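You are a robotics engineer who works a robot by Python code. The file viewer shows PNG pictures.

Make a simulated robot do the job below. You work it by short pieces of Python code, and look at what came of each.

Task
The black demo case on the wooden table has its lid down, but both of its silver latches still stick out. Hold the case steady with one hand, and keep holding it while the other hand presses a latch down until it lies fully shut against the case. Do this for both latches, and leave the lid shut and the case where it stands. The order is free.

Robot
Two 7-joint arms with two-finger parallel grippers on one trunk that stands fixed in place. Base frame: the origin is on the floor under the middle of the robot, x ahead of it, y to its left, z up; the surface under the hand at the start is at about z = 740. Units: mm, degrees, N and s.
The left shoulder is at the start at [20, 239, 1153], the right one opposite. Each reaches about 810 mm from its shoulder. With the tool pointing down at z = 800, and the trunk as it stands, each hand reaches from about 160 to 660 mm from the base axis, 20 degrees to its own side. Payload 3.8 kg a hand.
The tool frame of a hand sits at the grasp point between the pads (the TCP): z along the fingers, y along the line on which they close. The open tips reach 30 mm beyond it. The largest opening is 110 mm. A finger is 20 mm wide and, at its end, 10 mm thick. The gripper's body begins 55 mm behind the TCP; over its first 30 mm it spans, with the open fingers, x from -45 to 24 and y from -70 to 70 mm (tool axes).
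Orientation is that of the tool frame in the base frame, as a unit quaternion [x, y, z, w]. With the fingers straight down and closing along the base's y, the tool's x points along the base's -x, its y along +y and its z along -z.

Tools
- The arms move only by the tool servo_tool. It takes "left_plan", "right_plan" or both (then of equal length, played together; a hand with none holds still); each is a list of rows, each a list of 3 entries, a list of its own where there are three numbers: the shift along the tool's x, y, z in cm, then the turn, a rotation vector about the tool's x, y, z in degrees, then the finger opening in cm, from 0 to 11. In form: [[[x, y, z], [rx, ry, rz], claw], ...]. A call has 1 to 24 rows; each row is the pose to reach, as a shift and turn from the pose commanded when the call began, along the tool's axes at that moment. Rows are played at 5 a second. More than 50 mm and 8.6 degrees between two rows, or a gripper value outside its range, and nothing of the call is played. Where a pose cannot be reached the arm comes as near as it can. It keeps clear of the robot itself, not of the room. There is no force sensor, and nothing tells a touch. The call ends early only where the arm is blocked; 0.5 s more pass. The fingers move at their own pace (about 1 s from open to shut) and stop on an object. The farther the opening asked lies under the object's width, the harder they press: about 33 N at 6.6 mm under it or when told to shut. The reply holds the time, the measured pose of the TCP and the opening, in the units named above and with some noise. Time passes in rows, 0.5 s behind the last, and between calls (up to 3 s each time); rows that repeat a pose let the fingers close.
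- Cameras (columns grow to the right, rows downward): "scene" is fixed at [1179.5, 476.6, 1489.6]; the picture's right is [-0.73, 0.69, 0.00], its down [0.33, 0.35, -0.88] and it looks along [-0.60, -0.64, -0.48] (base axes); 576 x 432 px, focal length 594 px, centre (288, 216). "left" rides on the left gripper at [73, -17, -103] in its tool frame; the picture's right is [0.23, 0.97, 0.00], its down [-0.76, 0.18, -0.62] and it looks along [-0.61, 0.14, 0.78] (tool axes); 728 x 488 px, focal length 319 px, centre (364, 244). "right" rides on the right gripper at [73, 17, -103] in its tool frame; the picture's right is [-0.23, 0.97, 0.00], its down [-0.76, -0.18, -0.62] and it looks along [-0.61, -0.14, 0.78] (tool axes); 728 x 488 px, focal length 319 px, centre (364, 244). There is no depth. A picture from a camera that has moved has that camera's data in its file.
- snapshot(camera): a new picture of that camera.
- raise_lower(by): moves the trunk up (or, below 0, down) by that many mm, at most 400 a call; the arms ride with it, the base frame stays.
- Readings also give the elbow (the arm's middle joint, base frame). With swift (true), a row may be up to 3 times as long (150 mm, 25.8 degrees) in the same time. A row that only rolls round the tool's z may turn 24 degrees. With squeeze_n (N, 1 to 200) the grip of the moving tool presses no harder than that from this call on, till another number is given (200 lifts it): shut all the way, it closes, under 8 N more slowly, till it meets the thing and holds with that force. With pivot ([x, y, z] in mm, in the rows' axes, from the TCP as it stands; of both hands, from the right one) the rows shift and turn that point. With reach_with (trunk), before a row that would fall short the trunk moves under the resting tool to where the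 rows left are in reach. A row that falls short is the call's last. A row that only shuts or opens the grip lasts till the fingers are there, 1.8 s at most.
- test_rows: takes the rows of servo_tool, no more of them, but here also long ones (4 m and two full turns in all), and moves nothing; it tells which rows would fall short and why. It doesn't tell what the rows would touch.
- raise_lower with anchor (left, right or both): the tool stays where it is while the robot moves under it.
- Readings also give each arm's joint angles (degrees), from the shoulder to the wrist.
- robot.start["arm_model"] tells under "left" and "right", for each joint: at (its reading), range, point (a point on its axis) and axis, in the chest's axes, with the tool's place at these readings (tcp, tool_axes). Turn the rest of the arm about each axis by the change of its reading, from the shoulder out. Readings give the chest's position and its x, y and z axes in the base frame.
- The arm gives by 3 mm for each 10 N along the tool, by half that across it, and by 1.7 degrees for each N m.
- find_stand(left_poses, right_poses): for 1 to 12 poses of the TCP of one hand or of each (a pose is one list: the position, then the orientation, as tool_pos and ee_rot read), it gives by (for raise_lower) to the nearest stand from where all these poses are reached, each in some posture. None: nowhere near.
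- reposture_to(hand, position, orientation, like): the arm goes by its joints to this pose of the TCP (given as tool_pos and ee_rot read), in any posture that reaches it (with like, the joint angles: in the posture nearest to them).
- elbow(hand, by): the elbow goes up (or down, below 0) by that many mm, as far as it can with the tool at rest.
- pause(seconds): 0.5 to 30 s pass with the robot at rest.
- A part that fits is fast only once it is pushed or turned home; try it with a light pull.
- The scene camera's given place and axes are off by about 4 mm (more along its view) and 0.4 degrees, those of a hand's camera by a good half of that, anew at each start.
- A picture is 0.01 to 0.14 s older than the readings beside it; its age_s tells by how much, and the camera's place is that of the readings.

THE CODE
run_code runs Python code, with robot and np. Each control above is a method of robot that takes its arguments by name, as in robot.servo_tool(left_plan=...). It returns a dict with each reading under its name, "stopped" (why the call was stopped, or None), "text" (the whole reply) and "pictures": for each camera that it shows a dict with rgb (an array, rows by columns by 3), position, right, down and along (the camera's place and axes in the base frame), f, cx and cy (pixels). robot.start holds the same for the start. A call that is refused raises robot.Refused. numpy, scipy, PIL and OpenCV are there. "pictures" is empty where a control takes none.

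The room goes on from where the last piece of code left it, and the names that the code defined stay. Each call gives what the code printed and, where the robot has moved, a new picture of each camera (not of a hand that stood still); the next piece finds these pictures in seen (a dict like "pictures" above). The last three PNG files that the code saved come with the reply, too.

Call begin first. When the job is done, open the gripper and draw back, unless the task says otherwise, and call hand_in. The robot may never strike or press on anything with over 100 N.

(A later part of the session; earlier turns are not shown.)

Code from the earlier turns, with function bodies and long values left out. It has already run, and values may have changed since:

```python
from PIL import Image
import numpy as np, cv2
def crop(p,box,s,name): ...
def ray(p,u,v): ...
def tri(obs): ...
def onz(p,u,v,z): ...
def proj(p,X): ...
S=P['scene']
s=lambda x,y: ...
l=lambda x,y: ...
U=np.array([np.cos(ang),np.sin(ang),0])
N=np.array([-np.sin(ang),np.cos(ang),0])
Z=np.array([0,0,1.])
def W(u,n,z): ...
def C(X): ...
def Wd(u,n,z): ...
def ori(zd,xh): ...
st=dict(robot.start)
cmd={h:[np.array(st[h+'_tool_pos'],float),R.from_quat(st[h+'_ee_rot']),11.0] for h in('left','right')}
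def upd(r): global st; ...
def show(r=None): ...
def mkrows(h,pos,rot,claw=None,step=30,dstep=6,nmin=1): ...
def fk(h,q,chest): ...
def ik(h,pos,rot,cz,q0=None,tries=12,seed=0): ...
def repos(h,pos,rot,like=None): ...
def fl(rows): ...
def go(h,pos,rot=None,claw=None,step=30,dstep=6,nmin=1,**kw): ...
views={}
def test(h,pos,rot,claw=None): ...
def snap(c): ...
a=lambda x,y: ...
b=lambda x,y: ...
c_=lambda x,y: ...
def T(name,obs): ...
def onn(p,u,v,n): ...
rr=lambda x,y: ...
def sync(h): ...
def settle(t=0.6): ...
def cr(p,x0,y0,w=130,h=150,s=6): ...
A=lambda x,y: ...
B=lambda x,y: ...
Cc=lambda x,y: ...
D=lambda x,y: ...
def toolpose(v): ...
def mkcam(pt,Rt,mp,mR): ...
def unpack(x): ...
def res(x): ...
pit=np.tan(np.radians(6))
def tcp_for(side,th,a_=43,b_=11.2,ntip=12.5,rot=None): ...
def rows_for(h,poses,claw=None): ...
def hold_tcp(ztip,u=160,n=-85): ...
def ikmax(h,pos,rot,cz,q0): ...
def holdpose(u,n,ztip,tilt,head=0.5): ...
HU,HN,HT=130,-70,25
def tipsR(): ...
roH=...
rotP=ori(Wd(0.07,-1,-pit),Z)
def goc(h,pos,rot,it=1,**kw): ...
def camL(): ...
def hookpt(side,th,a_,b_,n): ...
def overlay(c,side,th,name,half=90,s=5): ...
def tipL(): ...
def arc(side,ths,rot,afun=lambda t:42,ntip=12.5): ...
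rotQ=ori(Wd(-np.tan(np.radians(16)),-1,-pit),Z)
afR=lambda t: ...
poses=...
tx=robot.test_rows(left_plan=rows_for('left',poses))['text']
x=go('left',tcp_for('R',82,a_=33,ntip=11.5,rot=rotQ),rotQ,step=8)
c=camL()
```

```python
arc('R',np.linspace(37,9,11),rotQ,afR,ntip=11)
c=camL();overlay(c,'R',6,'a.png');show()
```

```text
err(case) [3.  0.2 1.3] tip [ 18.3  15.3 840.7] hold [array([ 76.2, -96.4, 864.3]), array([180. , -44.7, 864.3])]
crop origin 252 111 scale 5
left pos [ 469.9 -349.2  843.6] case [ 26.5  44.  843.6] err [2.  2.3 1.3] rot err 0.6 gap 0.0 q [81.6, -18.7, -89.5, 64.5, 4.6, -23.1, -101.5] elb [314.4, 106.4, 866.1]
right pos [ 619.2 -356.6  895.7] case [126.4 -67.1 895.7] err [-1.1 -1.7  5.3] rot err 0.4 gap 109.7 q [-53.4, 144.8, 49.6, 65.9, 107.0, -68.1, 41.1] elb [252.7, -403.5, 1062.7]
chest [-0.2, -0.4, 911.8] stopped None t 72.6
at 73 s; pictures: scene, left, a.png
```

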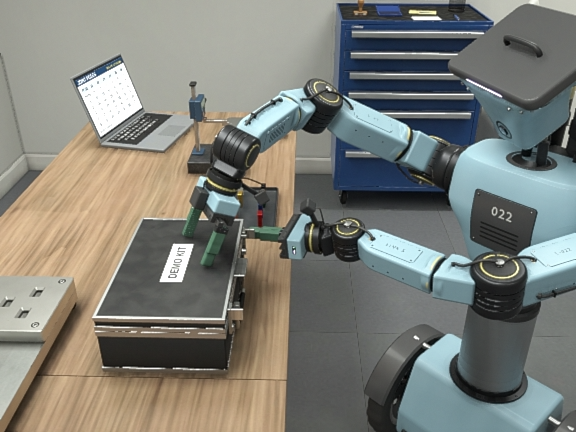

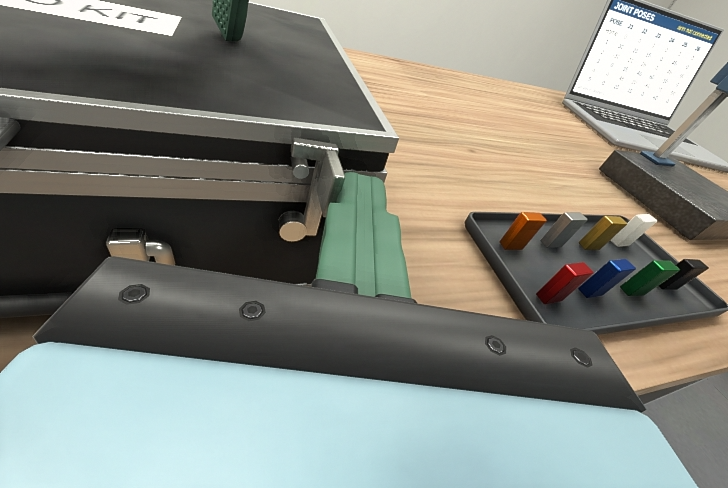

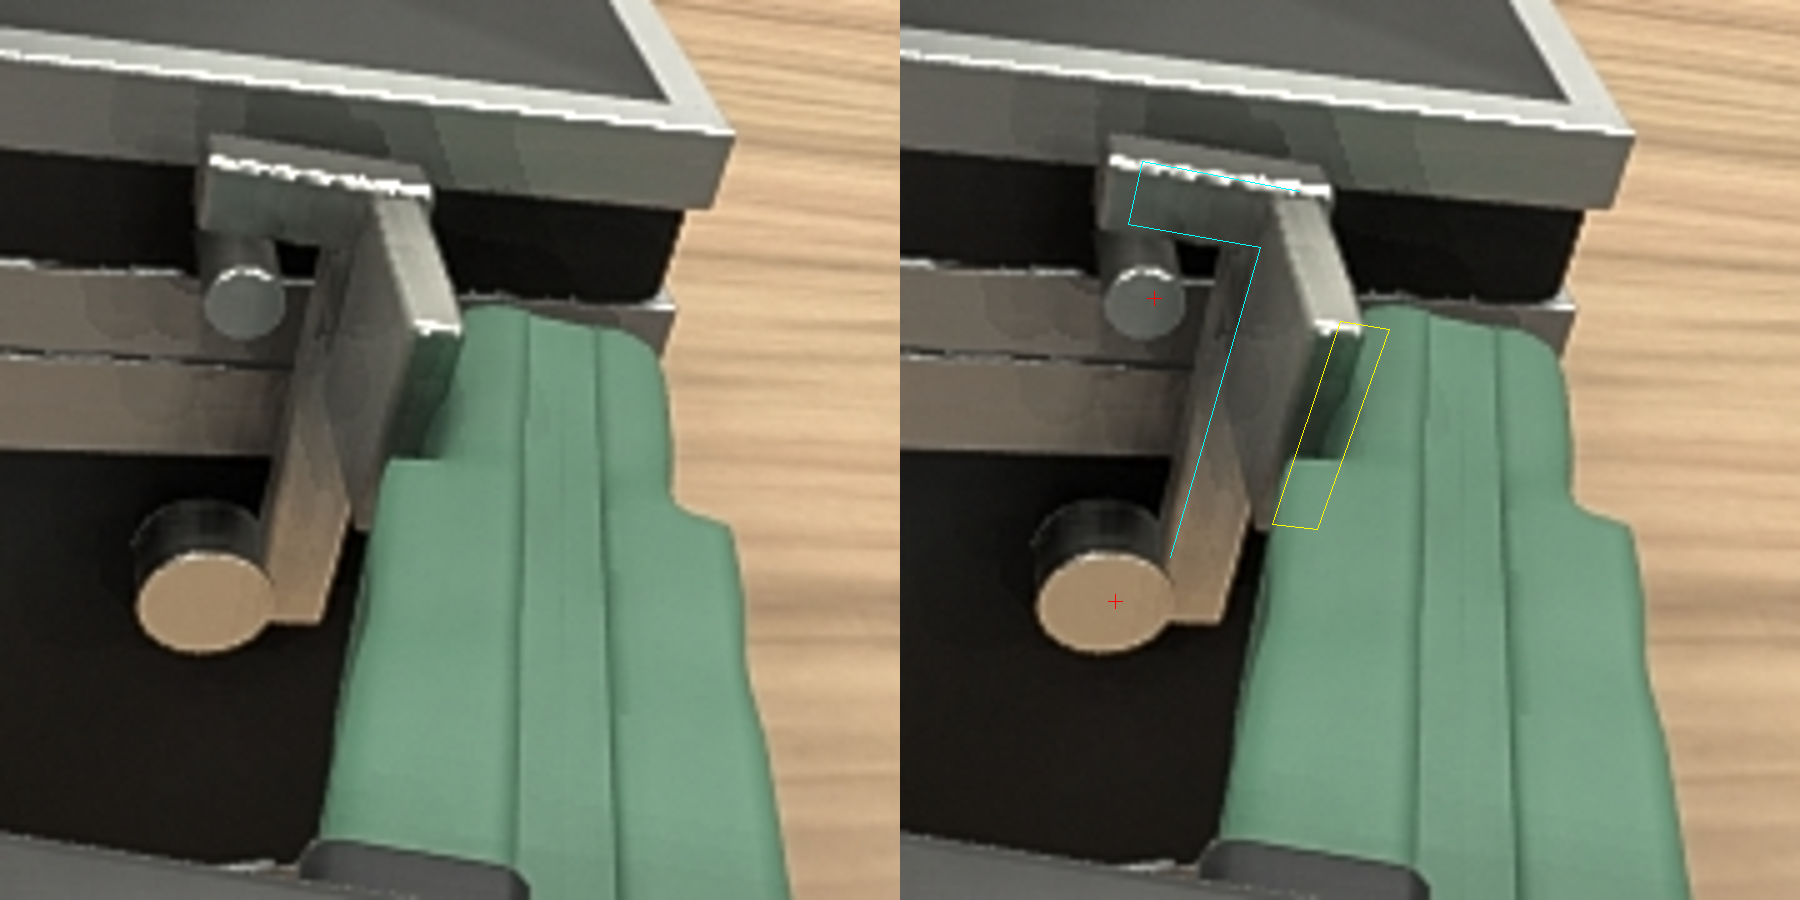

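```python
ims=[];last=tipL()[0];stuck=0
for t in (7,5,3,1,-1):
    arc('R',[t,t],rotQ,afR,ntip=11)
    c=camL();ims.append(cr(c,285,130,70,70,5))
    now=tipL()[0];stuck=stuck+1 if now-last<0.5 else 0;last=now
    if stuck>=2 or (stuck and t<=3):break
Image.fromarray(np.hstack(ims)).save('b.png')
overlay(c,'R',0,'a.png');show()
```

```text
err(case) [2.9 0.5 0.6] tip [ 19.5  15.6 840.7] hold [array([ 76.2, -96.4, 864.3]), array([180. , -44.7, 864.3])]
err(case) [2.4 0.2 1.6] tip [ 20.5  15.4 842.4] hold [array([ 76.2, -96.4, 864.3]), array([180. , -44.7, 864.3])]
err(case) [1.3 0.2 1. ] tip [ 20.8  15.3 842.4] hold [array([ 76.2, -96.4, 864.3]), array([180. , -44.7, 864.3])]
crop origin 256 113 scale 5
left pos [ 471.7 -347.4  845.3] case [ 29.   44.  845.3] err [0.8 1.  1. ] rot err 0.5 gap 0.0 q [82.0, -18.3, -89.6, 64.5, 5.0, -22.5, -101.5] elb [316.3, 109.3, 871.0]
right pos [ 619.2 -356.6  895.7] case [126.4 -67.1 895.7] err [-1.1 -1.7  5.3] rot err 0.4 gap 109.7 q [-53.4, 144.8, 49.5, 65.9, 107.0, -68.1, 41.1] elb [252.7, -403.5, 1062.7]
chest [-0.3, -0.5, 911.8] stopped None t 75.6
at 76 s; pictures: scene, b.png, a.png
```

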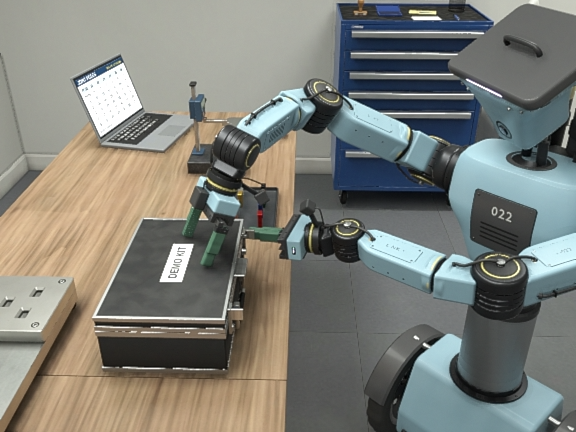

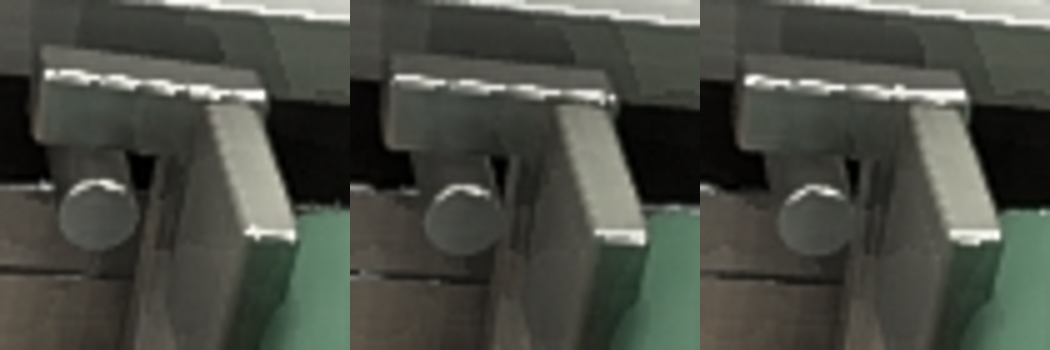

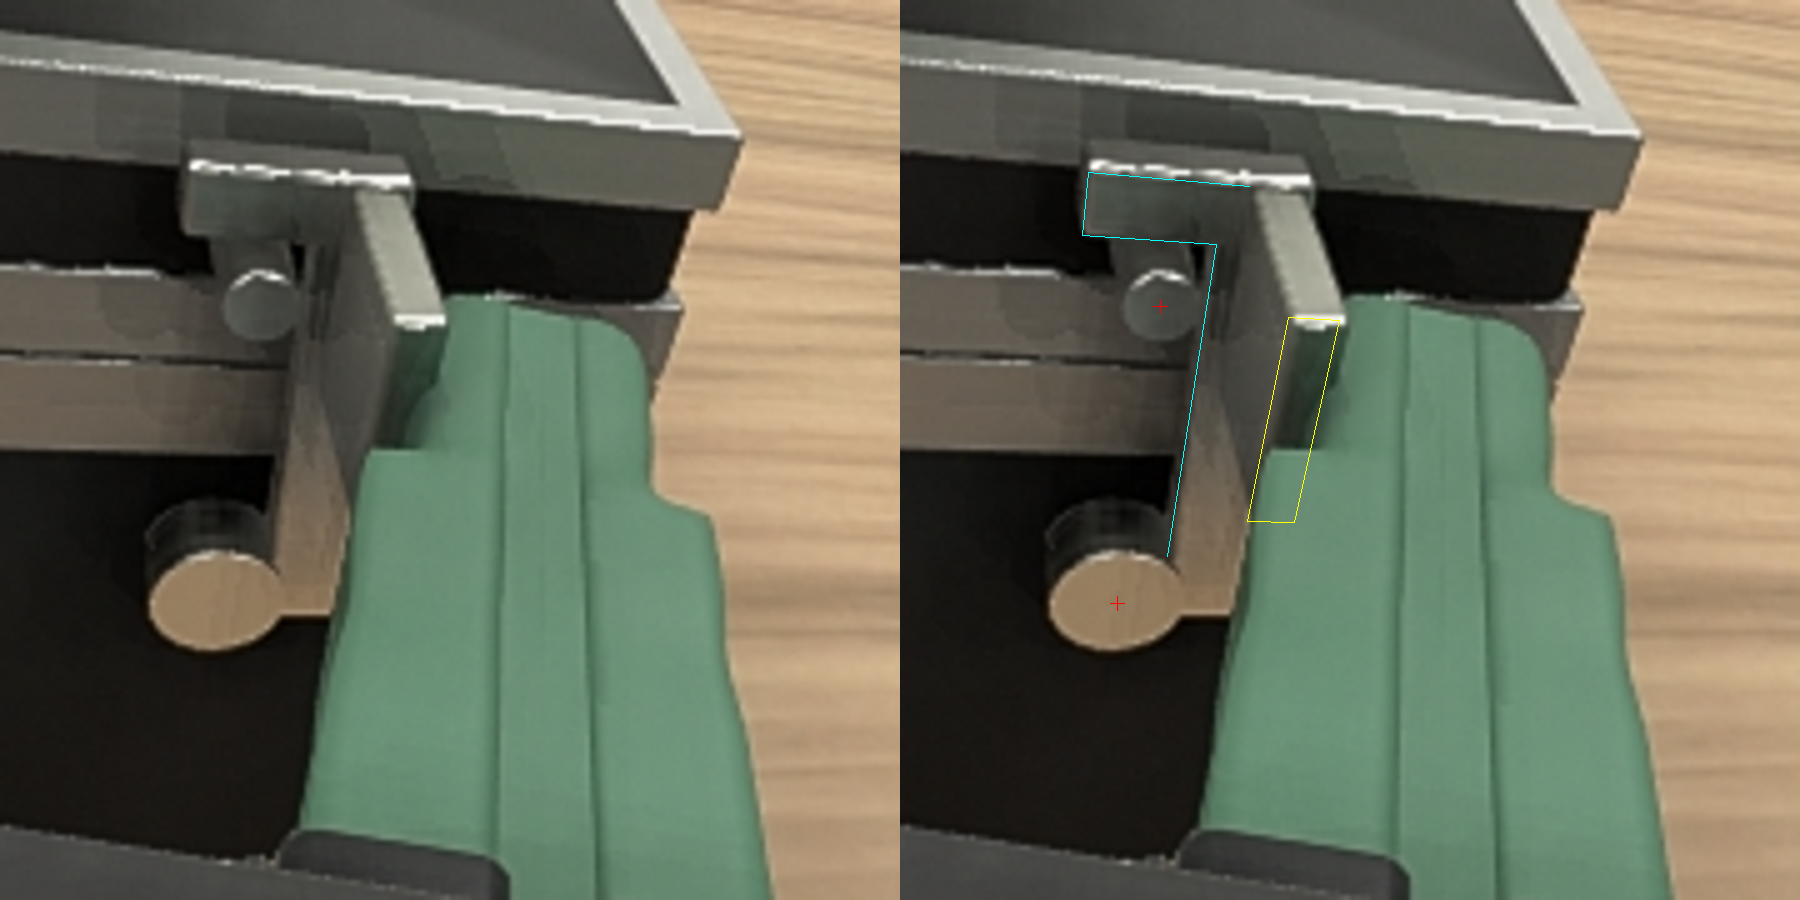

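```python
arc('R',[1,1],rotQ,afR,ntip=11)
c=camL();ims.append(cr(c,285,130,70,70,5));Image.fromarray(np.hstack(ims)).save('b.png')
go('left',cmd['left'][0]-10*U,rotQ,step=5)
go('left',cmd['left'][0]+45*N,rotQ,step=15)
go('left',W(50,95,815),rotQ,step=20);settle(0.6)
c=camL();views['Rshut']=c;overlay(c,'R',0,'a.png');show();print(tipsR())
```

```text
err(case) [-0.1  0.1  0.5] tip [ 20.9  15.2 842.4] hold [array([ 76.3, -96.6, 864.3]), array([180. , -44.6, 864.3])]
crop origin 288 16 scale 5
left pos [ 451.7 -293.3  815.8] case [ 53.3  96.3 815.8] err [1.4 3.3 0.8] rot err 0.6 gap 0.0 q [76.0, -7.3, -89.1, 82.4, -1.4, -29.5, -101.1] elb [326.6, 167.1, 839.8]
right pos [ 619.2 -356.6  895.7] case [126.4 -67.1 895.7] err [-1.1 -1.7  5.3] rot err 0.4 gap 109.7 q [-53.5, 144.7, 49.5, 66.1, 106.9, -67.8, 41.3] elb [253.7, -406.9, 1063.6]
chest [-0.8, 1.4, 914.1] stopped None t 80.3
[array([ 76.3, -96.5, 864.3]), array([180. , -44.6, 864.3])]
at 80 s; pictures: scene, left, b.png, a.png
```

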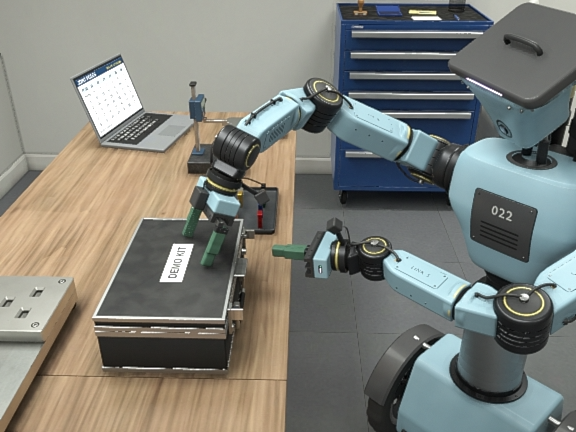

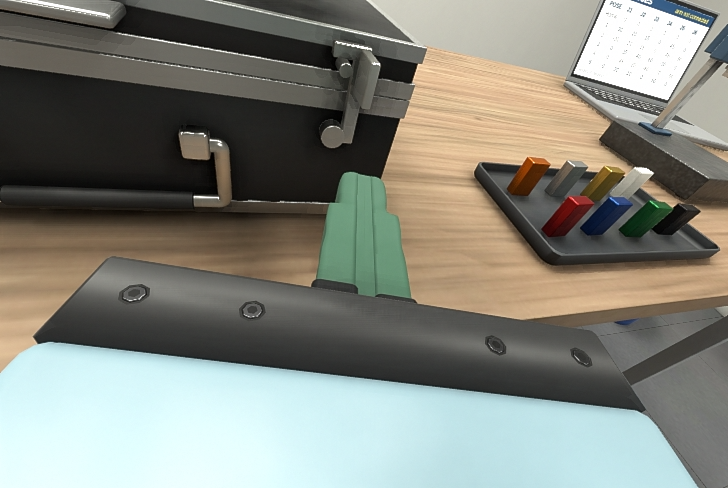

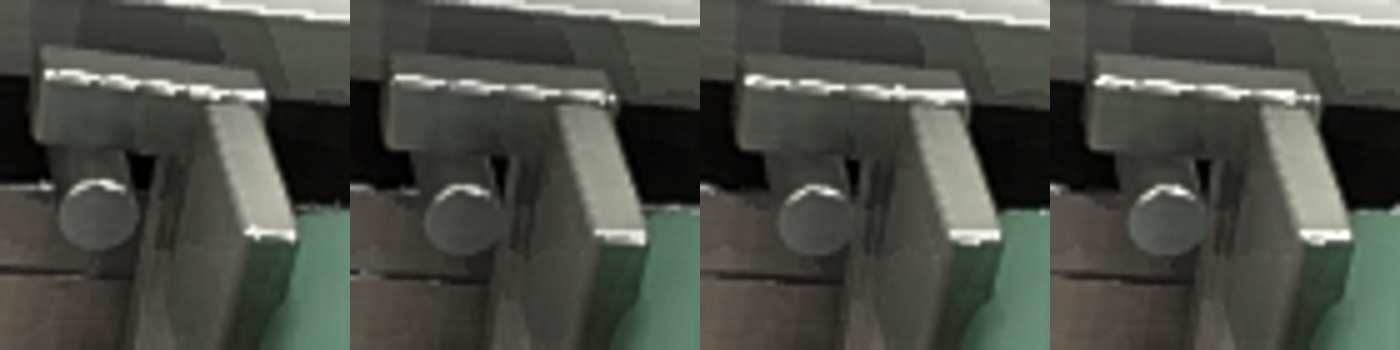

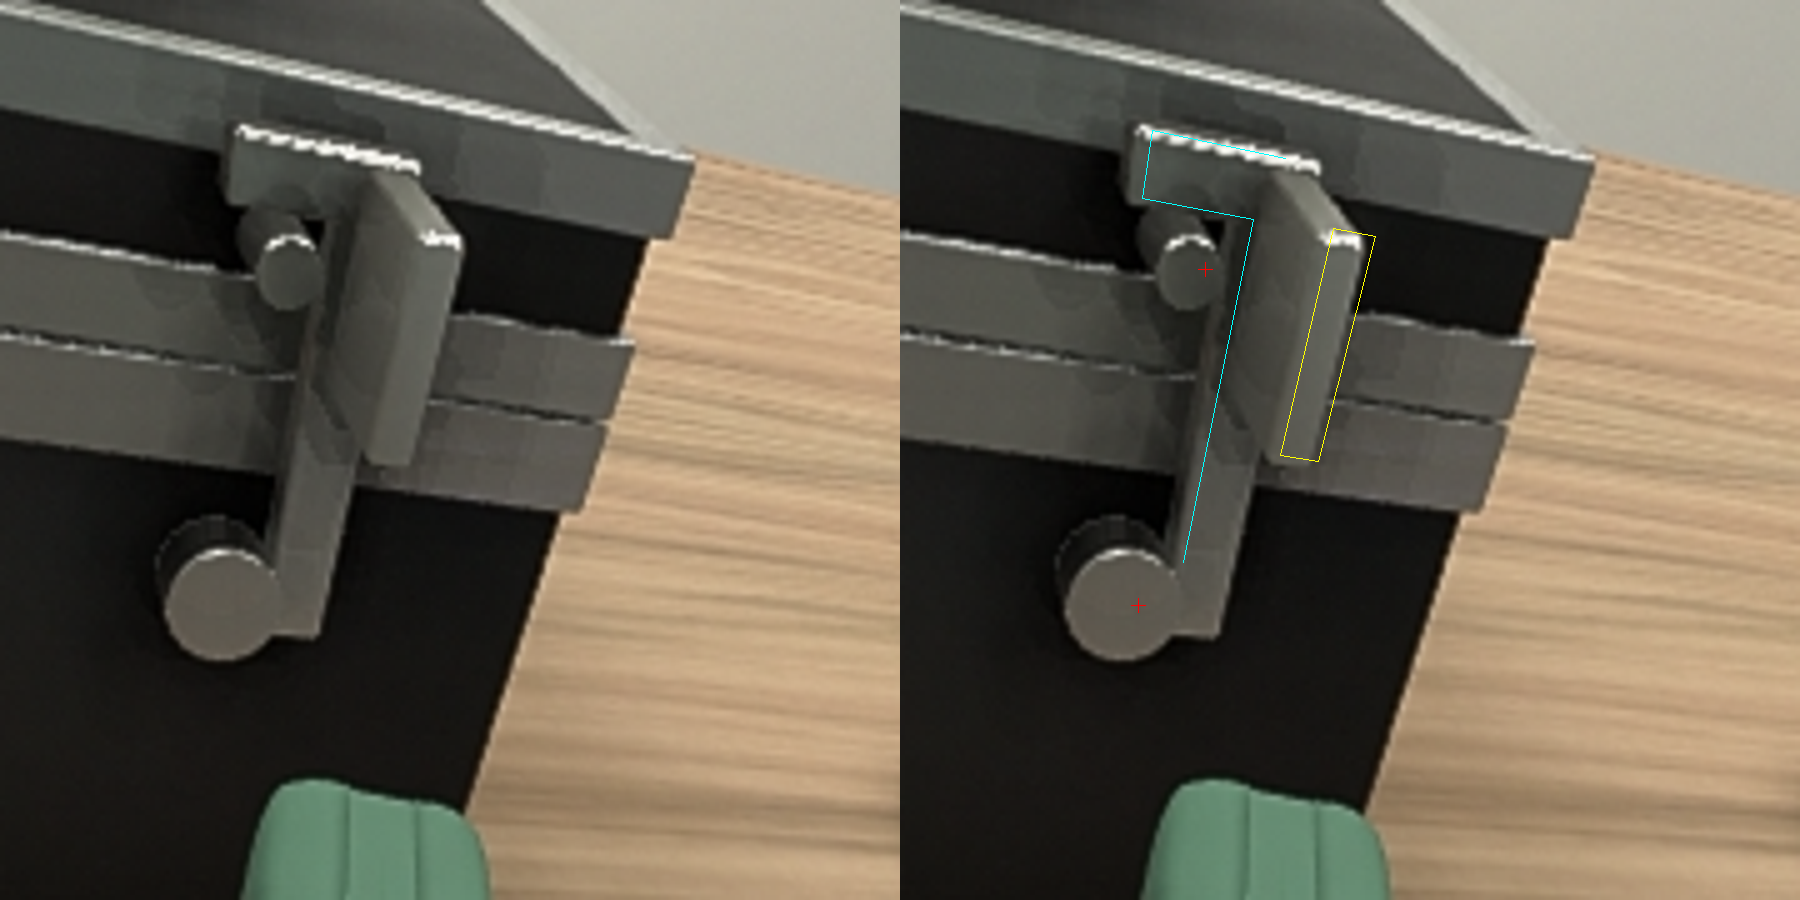

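```python
sync('left')
go('left',W(190,125,830),ori(Wd(0.05,-1,-pit),Z),step=22)
p,_=holdpose(HU,HN,885,HT);go('right',p,roH,step=8)
p,_=holdpose(70,-15,960,HT);go('right',p,roH,step=20)
p,_=holdpose(20,20,1000,HT);go('right',p,roH,step=20)
settle(2.0)
c=camL();overlay(c,'L',0,'a.png',half=55,s=8);overlay(c,'R',0,'b.png',half=55,s=8);show();print(tipsR())
S2=snap('scene')
d=np.abs(S2['rgb'].astype(int)-S['rgb'].astype(int)).clip(0,85)*3
Image.fromarray(np.hstack([cr(S,60,50,250,340,2),cr(S2,60,50,250,340,2),cr({'rgb':d.astype(np.uint8)},60,50,250,340,2)])).save('c.png')
```

```text
crop origin 111 3 scale 8
crop origin 544 115 scale 8
left pos [ 527.3 -177.8  830.2] case [188.5 124.1 830.2] err [-0.4 -1.7  0.2] rot err 0.5 gap 0.0 q [77.2, 6.1, -86.0, 92.6, -0.7, -44.6, -101.1] elb [336.8, 245.4, 840.0]
right pos [ 476.9 -370.1 1033. ] case [  16.6   24.3 1033. ] err [-2.1 -0.5  1.6] rot err 0.2 gap 109.8 q [-27.2, 132.0, 50.8, 86.6, 108.8, -87.6, 45.6] elb [141.1, -462.0, 1106.7]
chest [0.7, -0.4, 911.9] stopped None t 88.3
[array([ -33.6,   -5. , 1001.6]), array([  70.1,   47.1, 1001.6])]
at 88 s; pictures: scene, right, left, a.png, b.png, c.png
```

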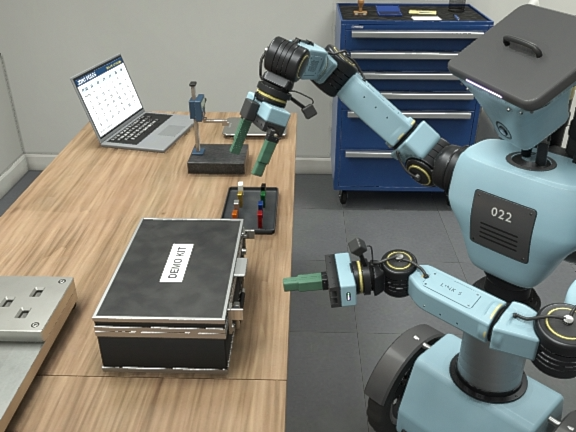

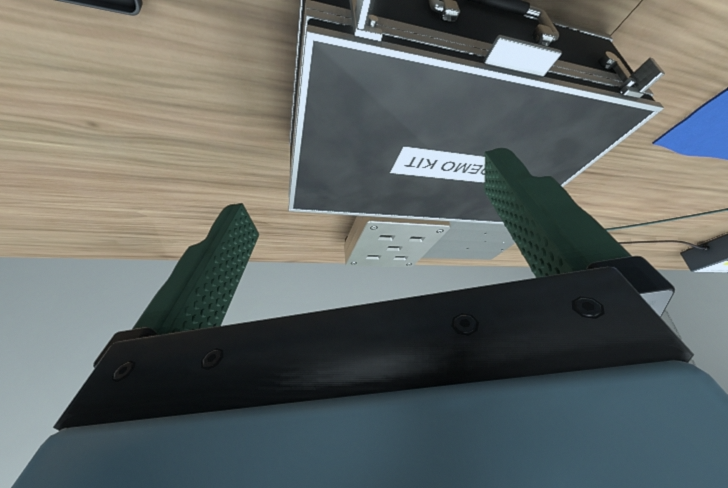

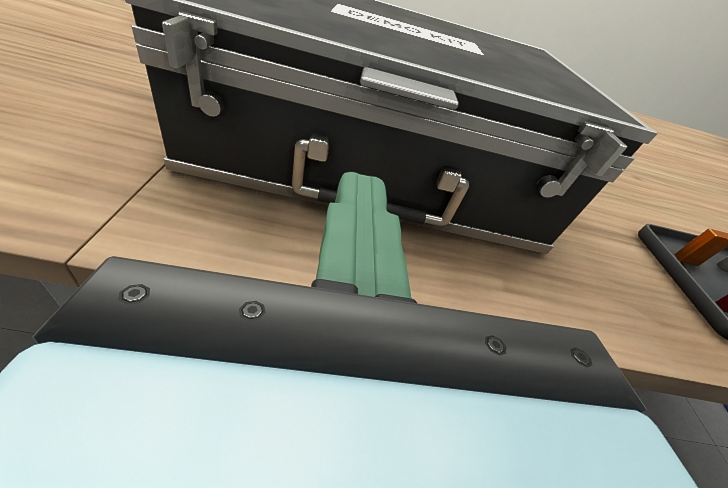

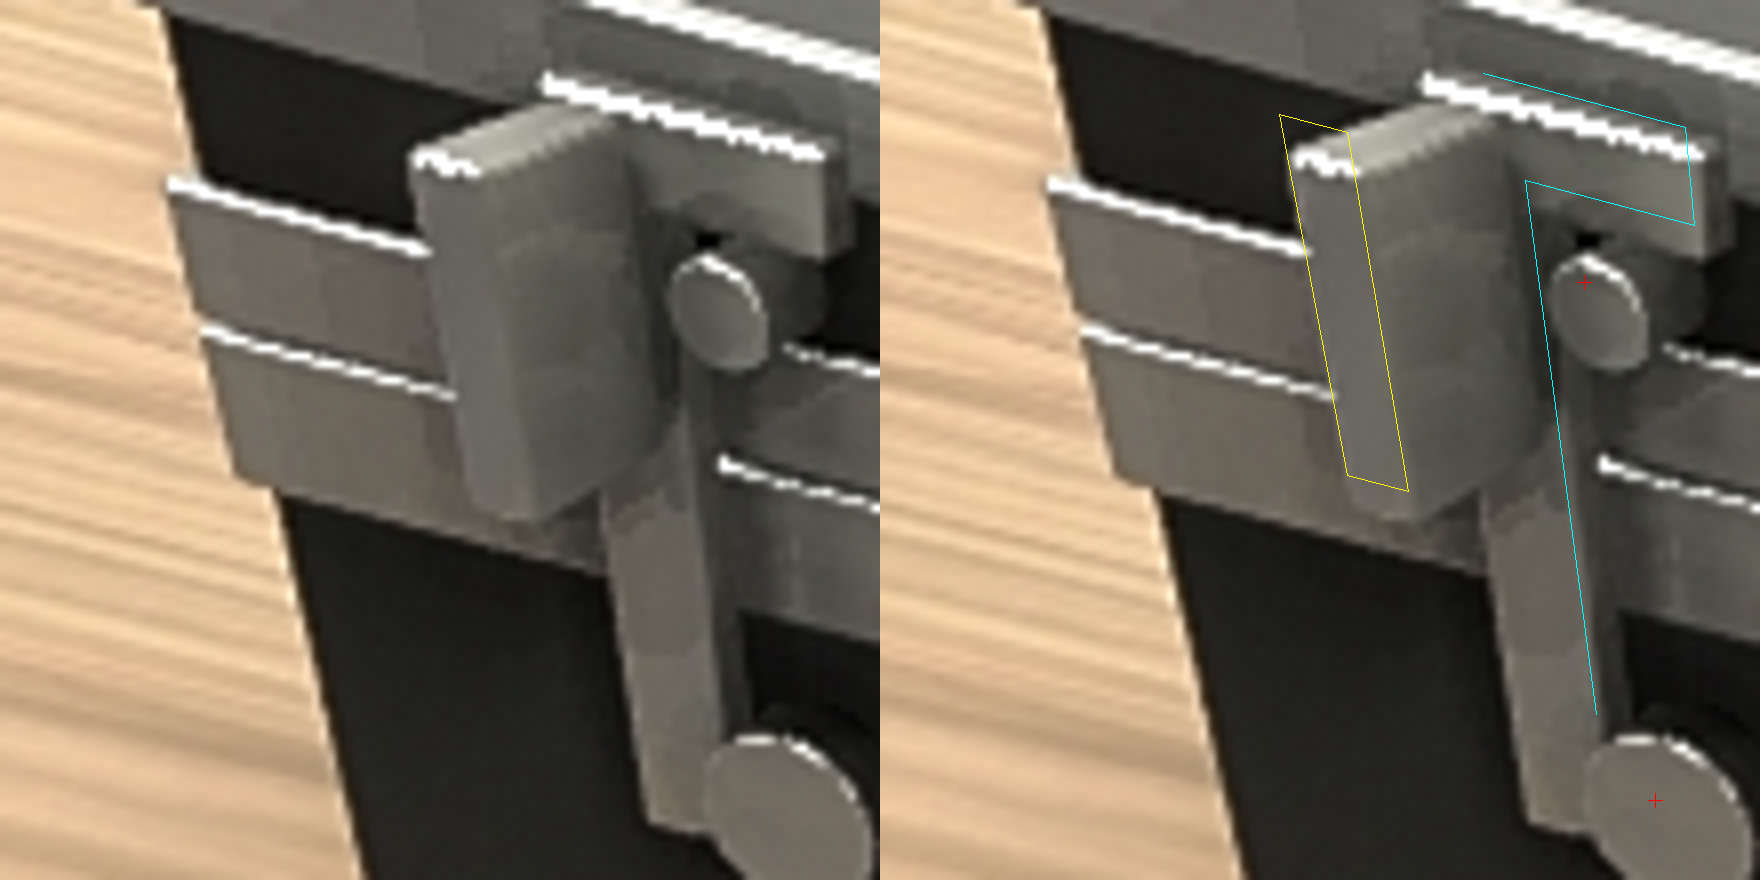

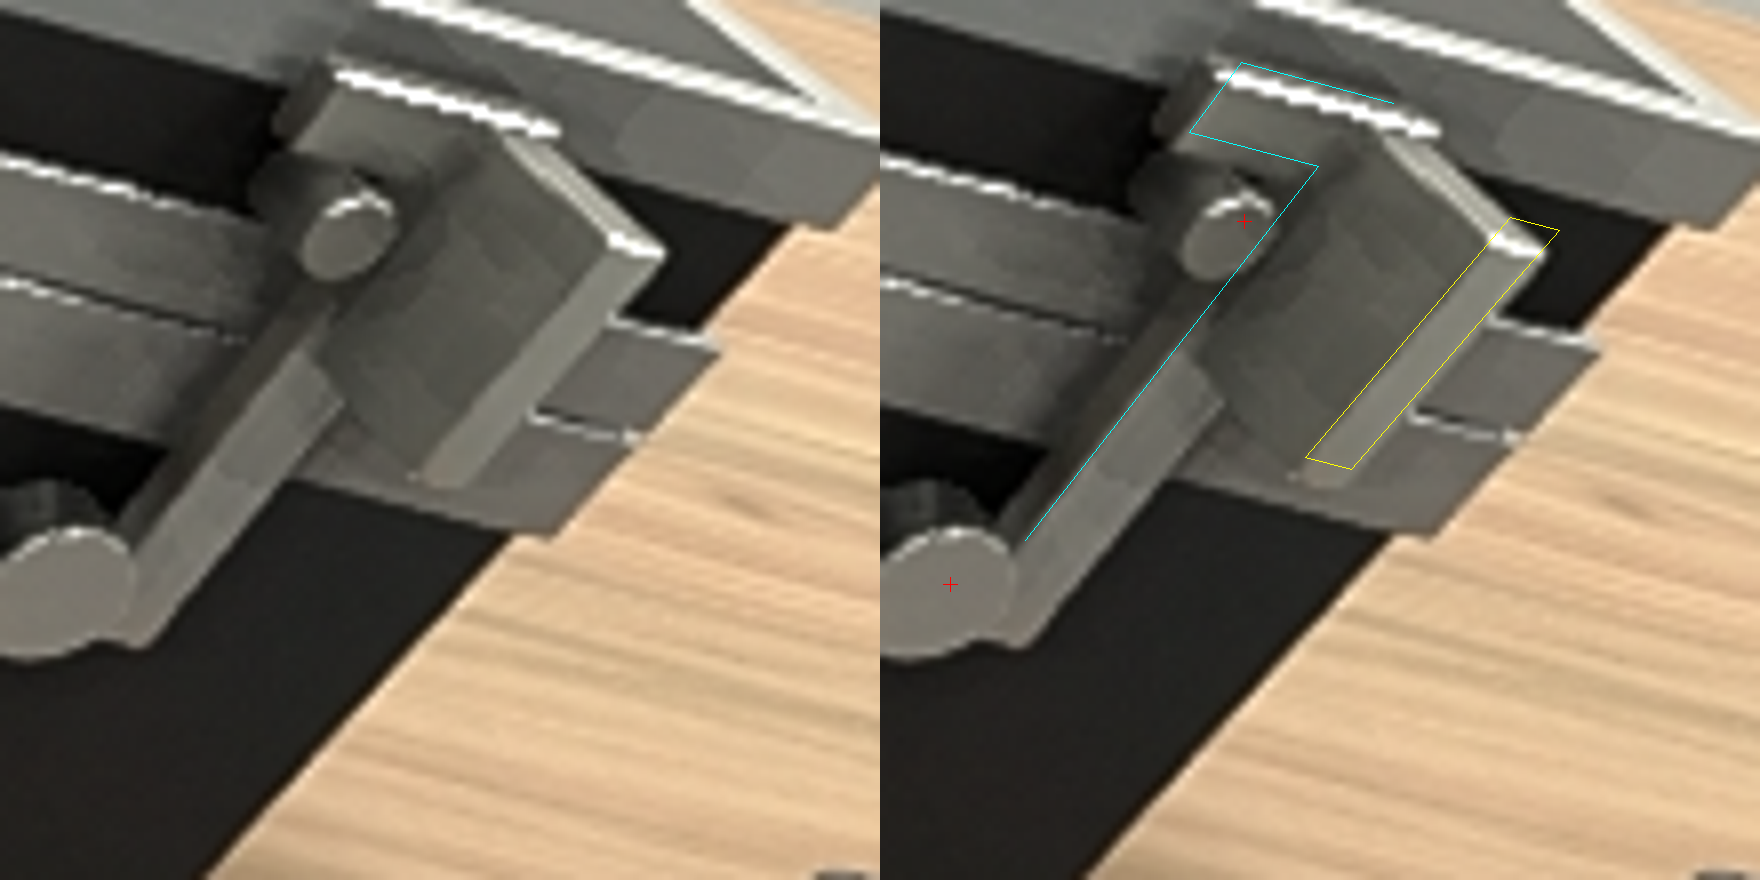

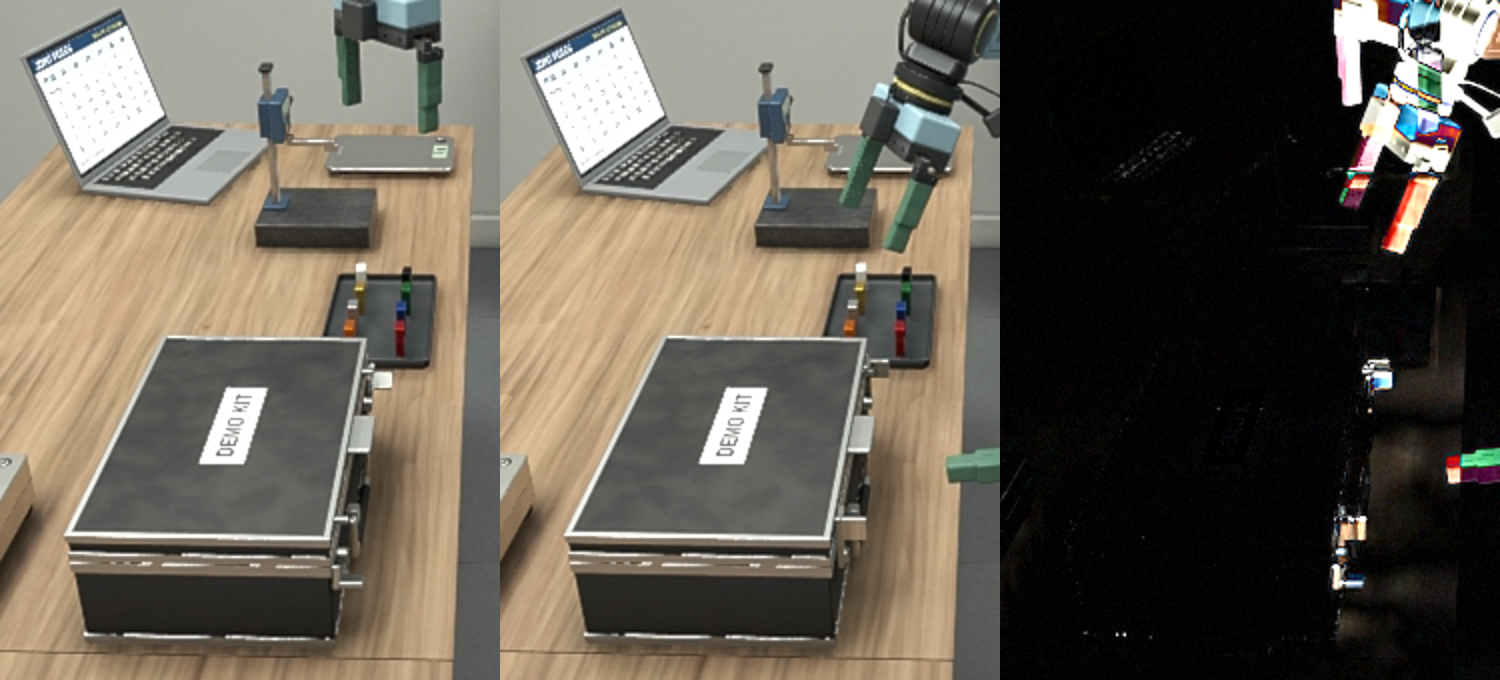

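```python
sync('left')
go('left',W(230,180,910),claw=11.0,step=20,nmin=6);settle(1.5);show()
```

```text
left pos [ 516.1 -109.2  910.3] case [229.3 180.4 910.3] err [-0.7 -0.2  0.3] rot err 0.3 gap 110.1 q [87.3, 18.3, -83.5, 106.3, 13.4, -47.4, -104.6] elb [335.6, 310.9, 896.4]
right pos [ 476.7 -371.  1029.9] case [  15.8   23.8 1029.9] err [-2.3 -1.4 -1.5] rot err 0.2 gap 109.8 q [-27.1, 131.9, 50.7, 86.7, 108.7, -87.6, 45.6] elb [141.3, -465.2, 1109.7]
chest [0.7, -0.4, 911.9] stopped None t 91.4
at 91 s; pictures: scene, left
```

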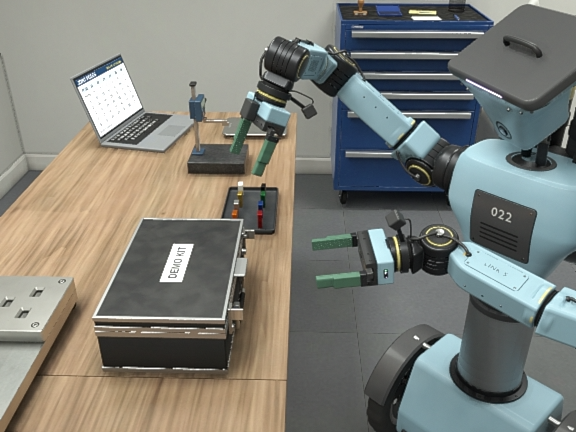

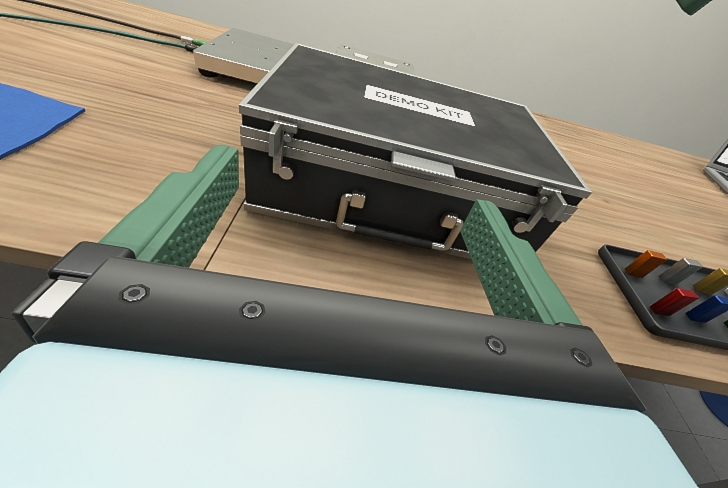

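Request:
hand_in()

```text
Handed in.
```

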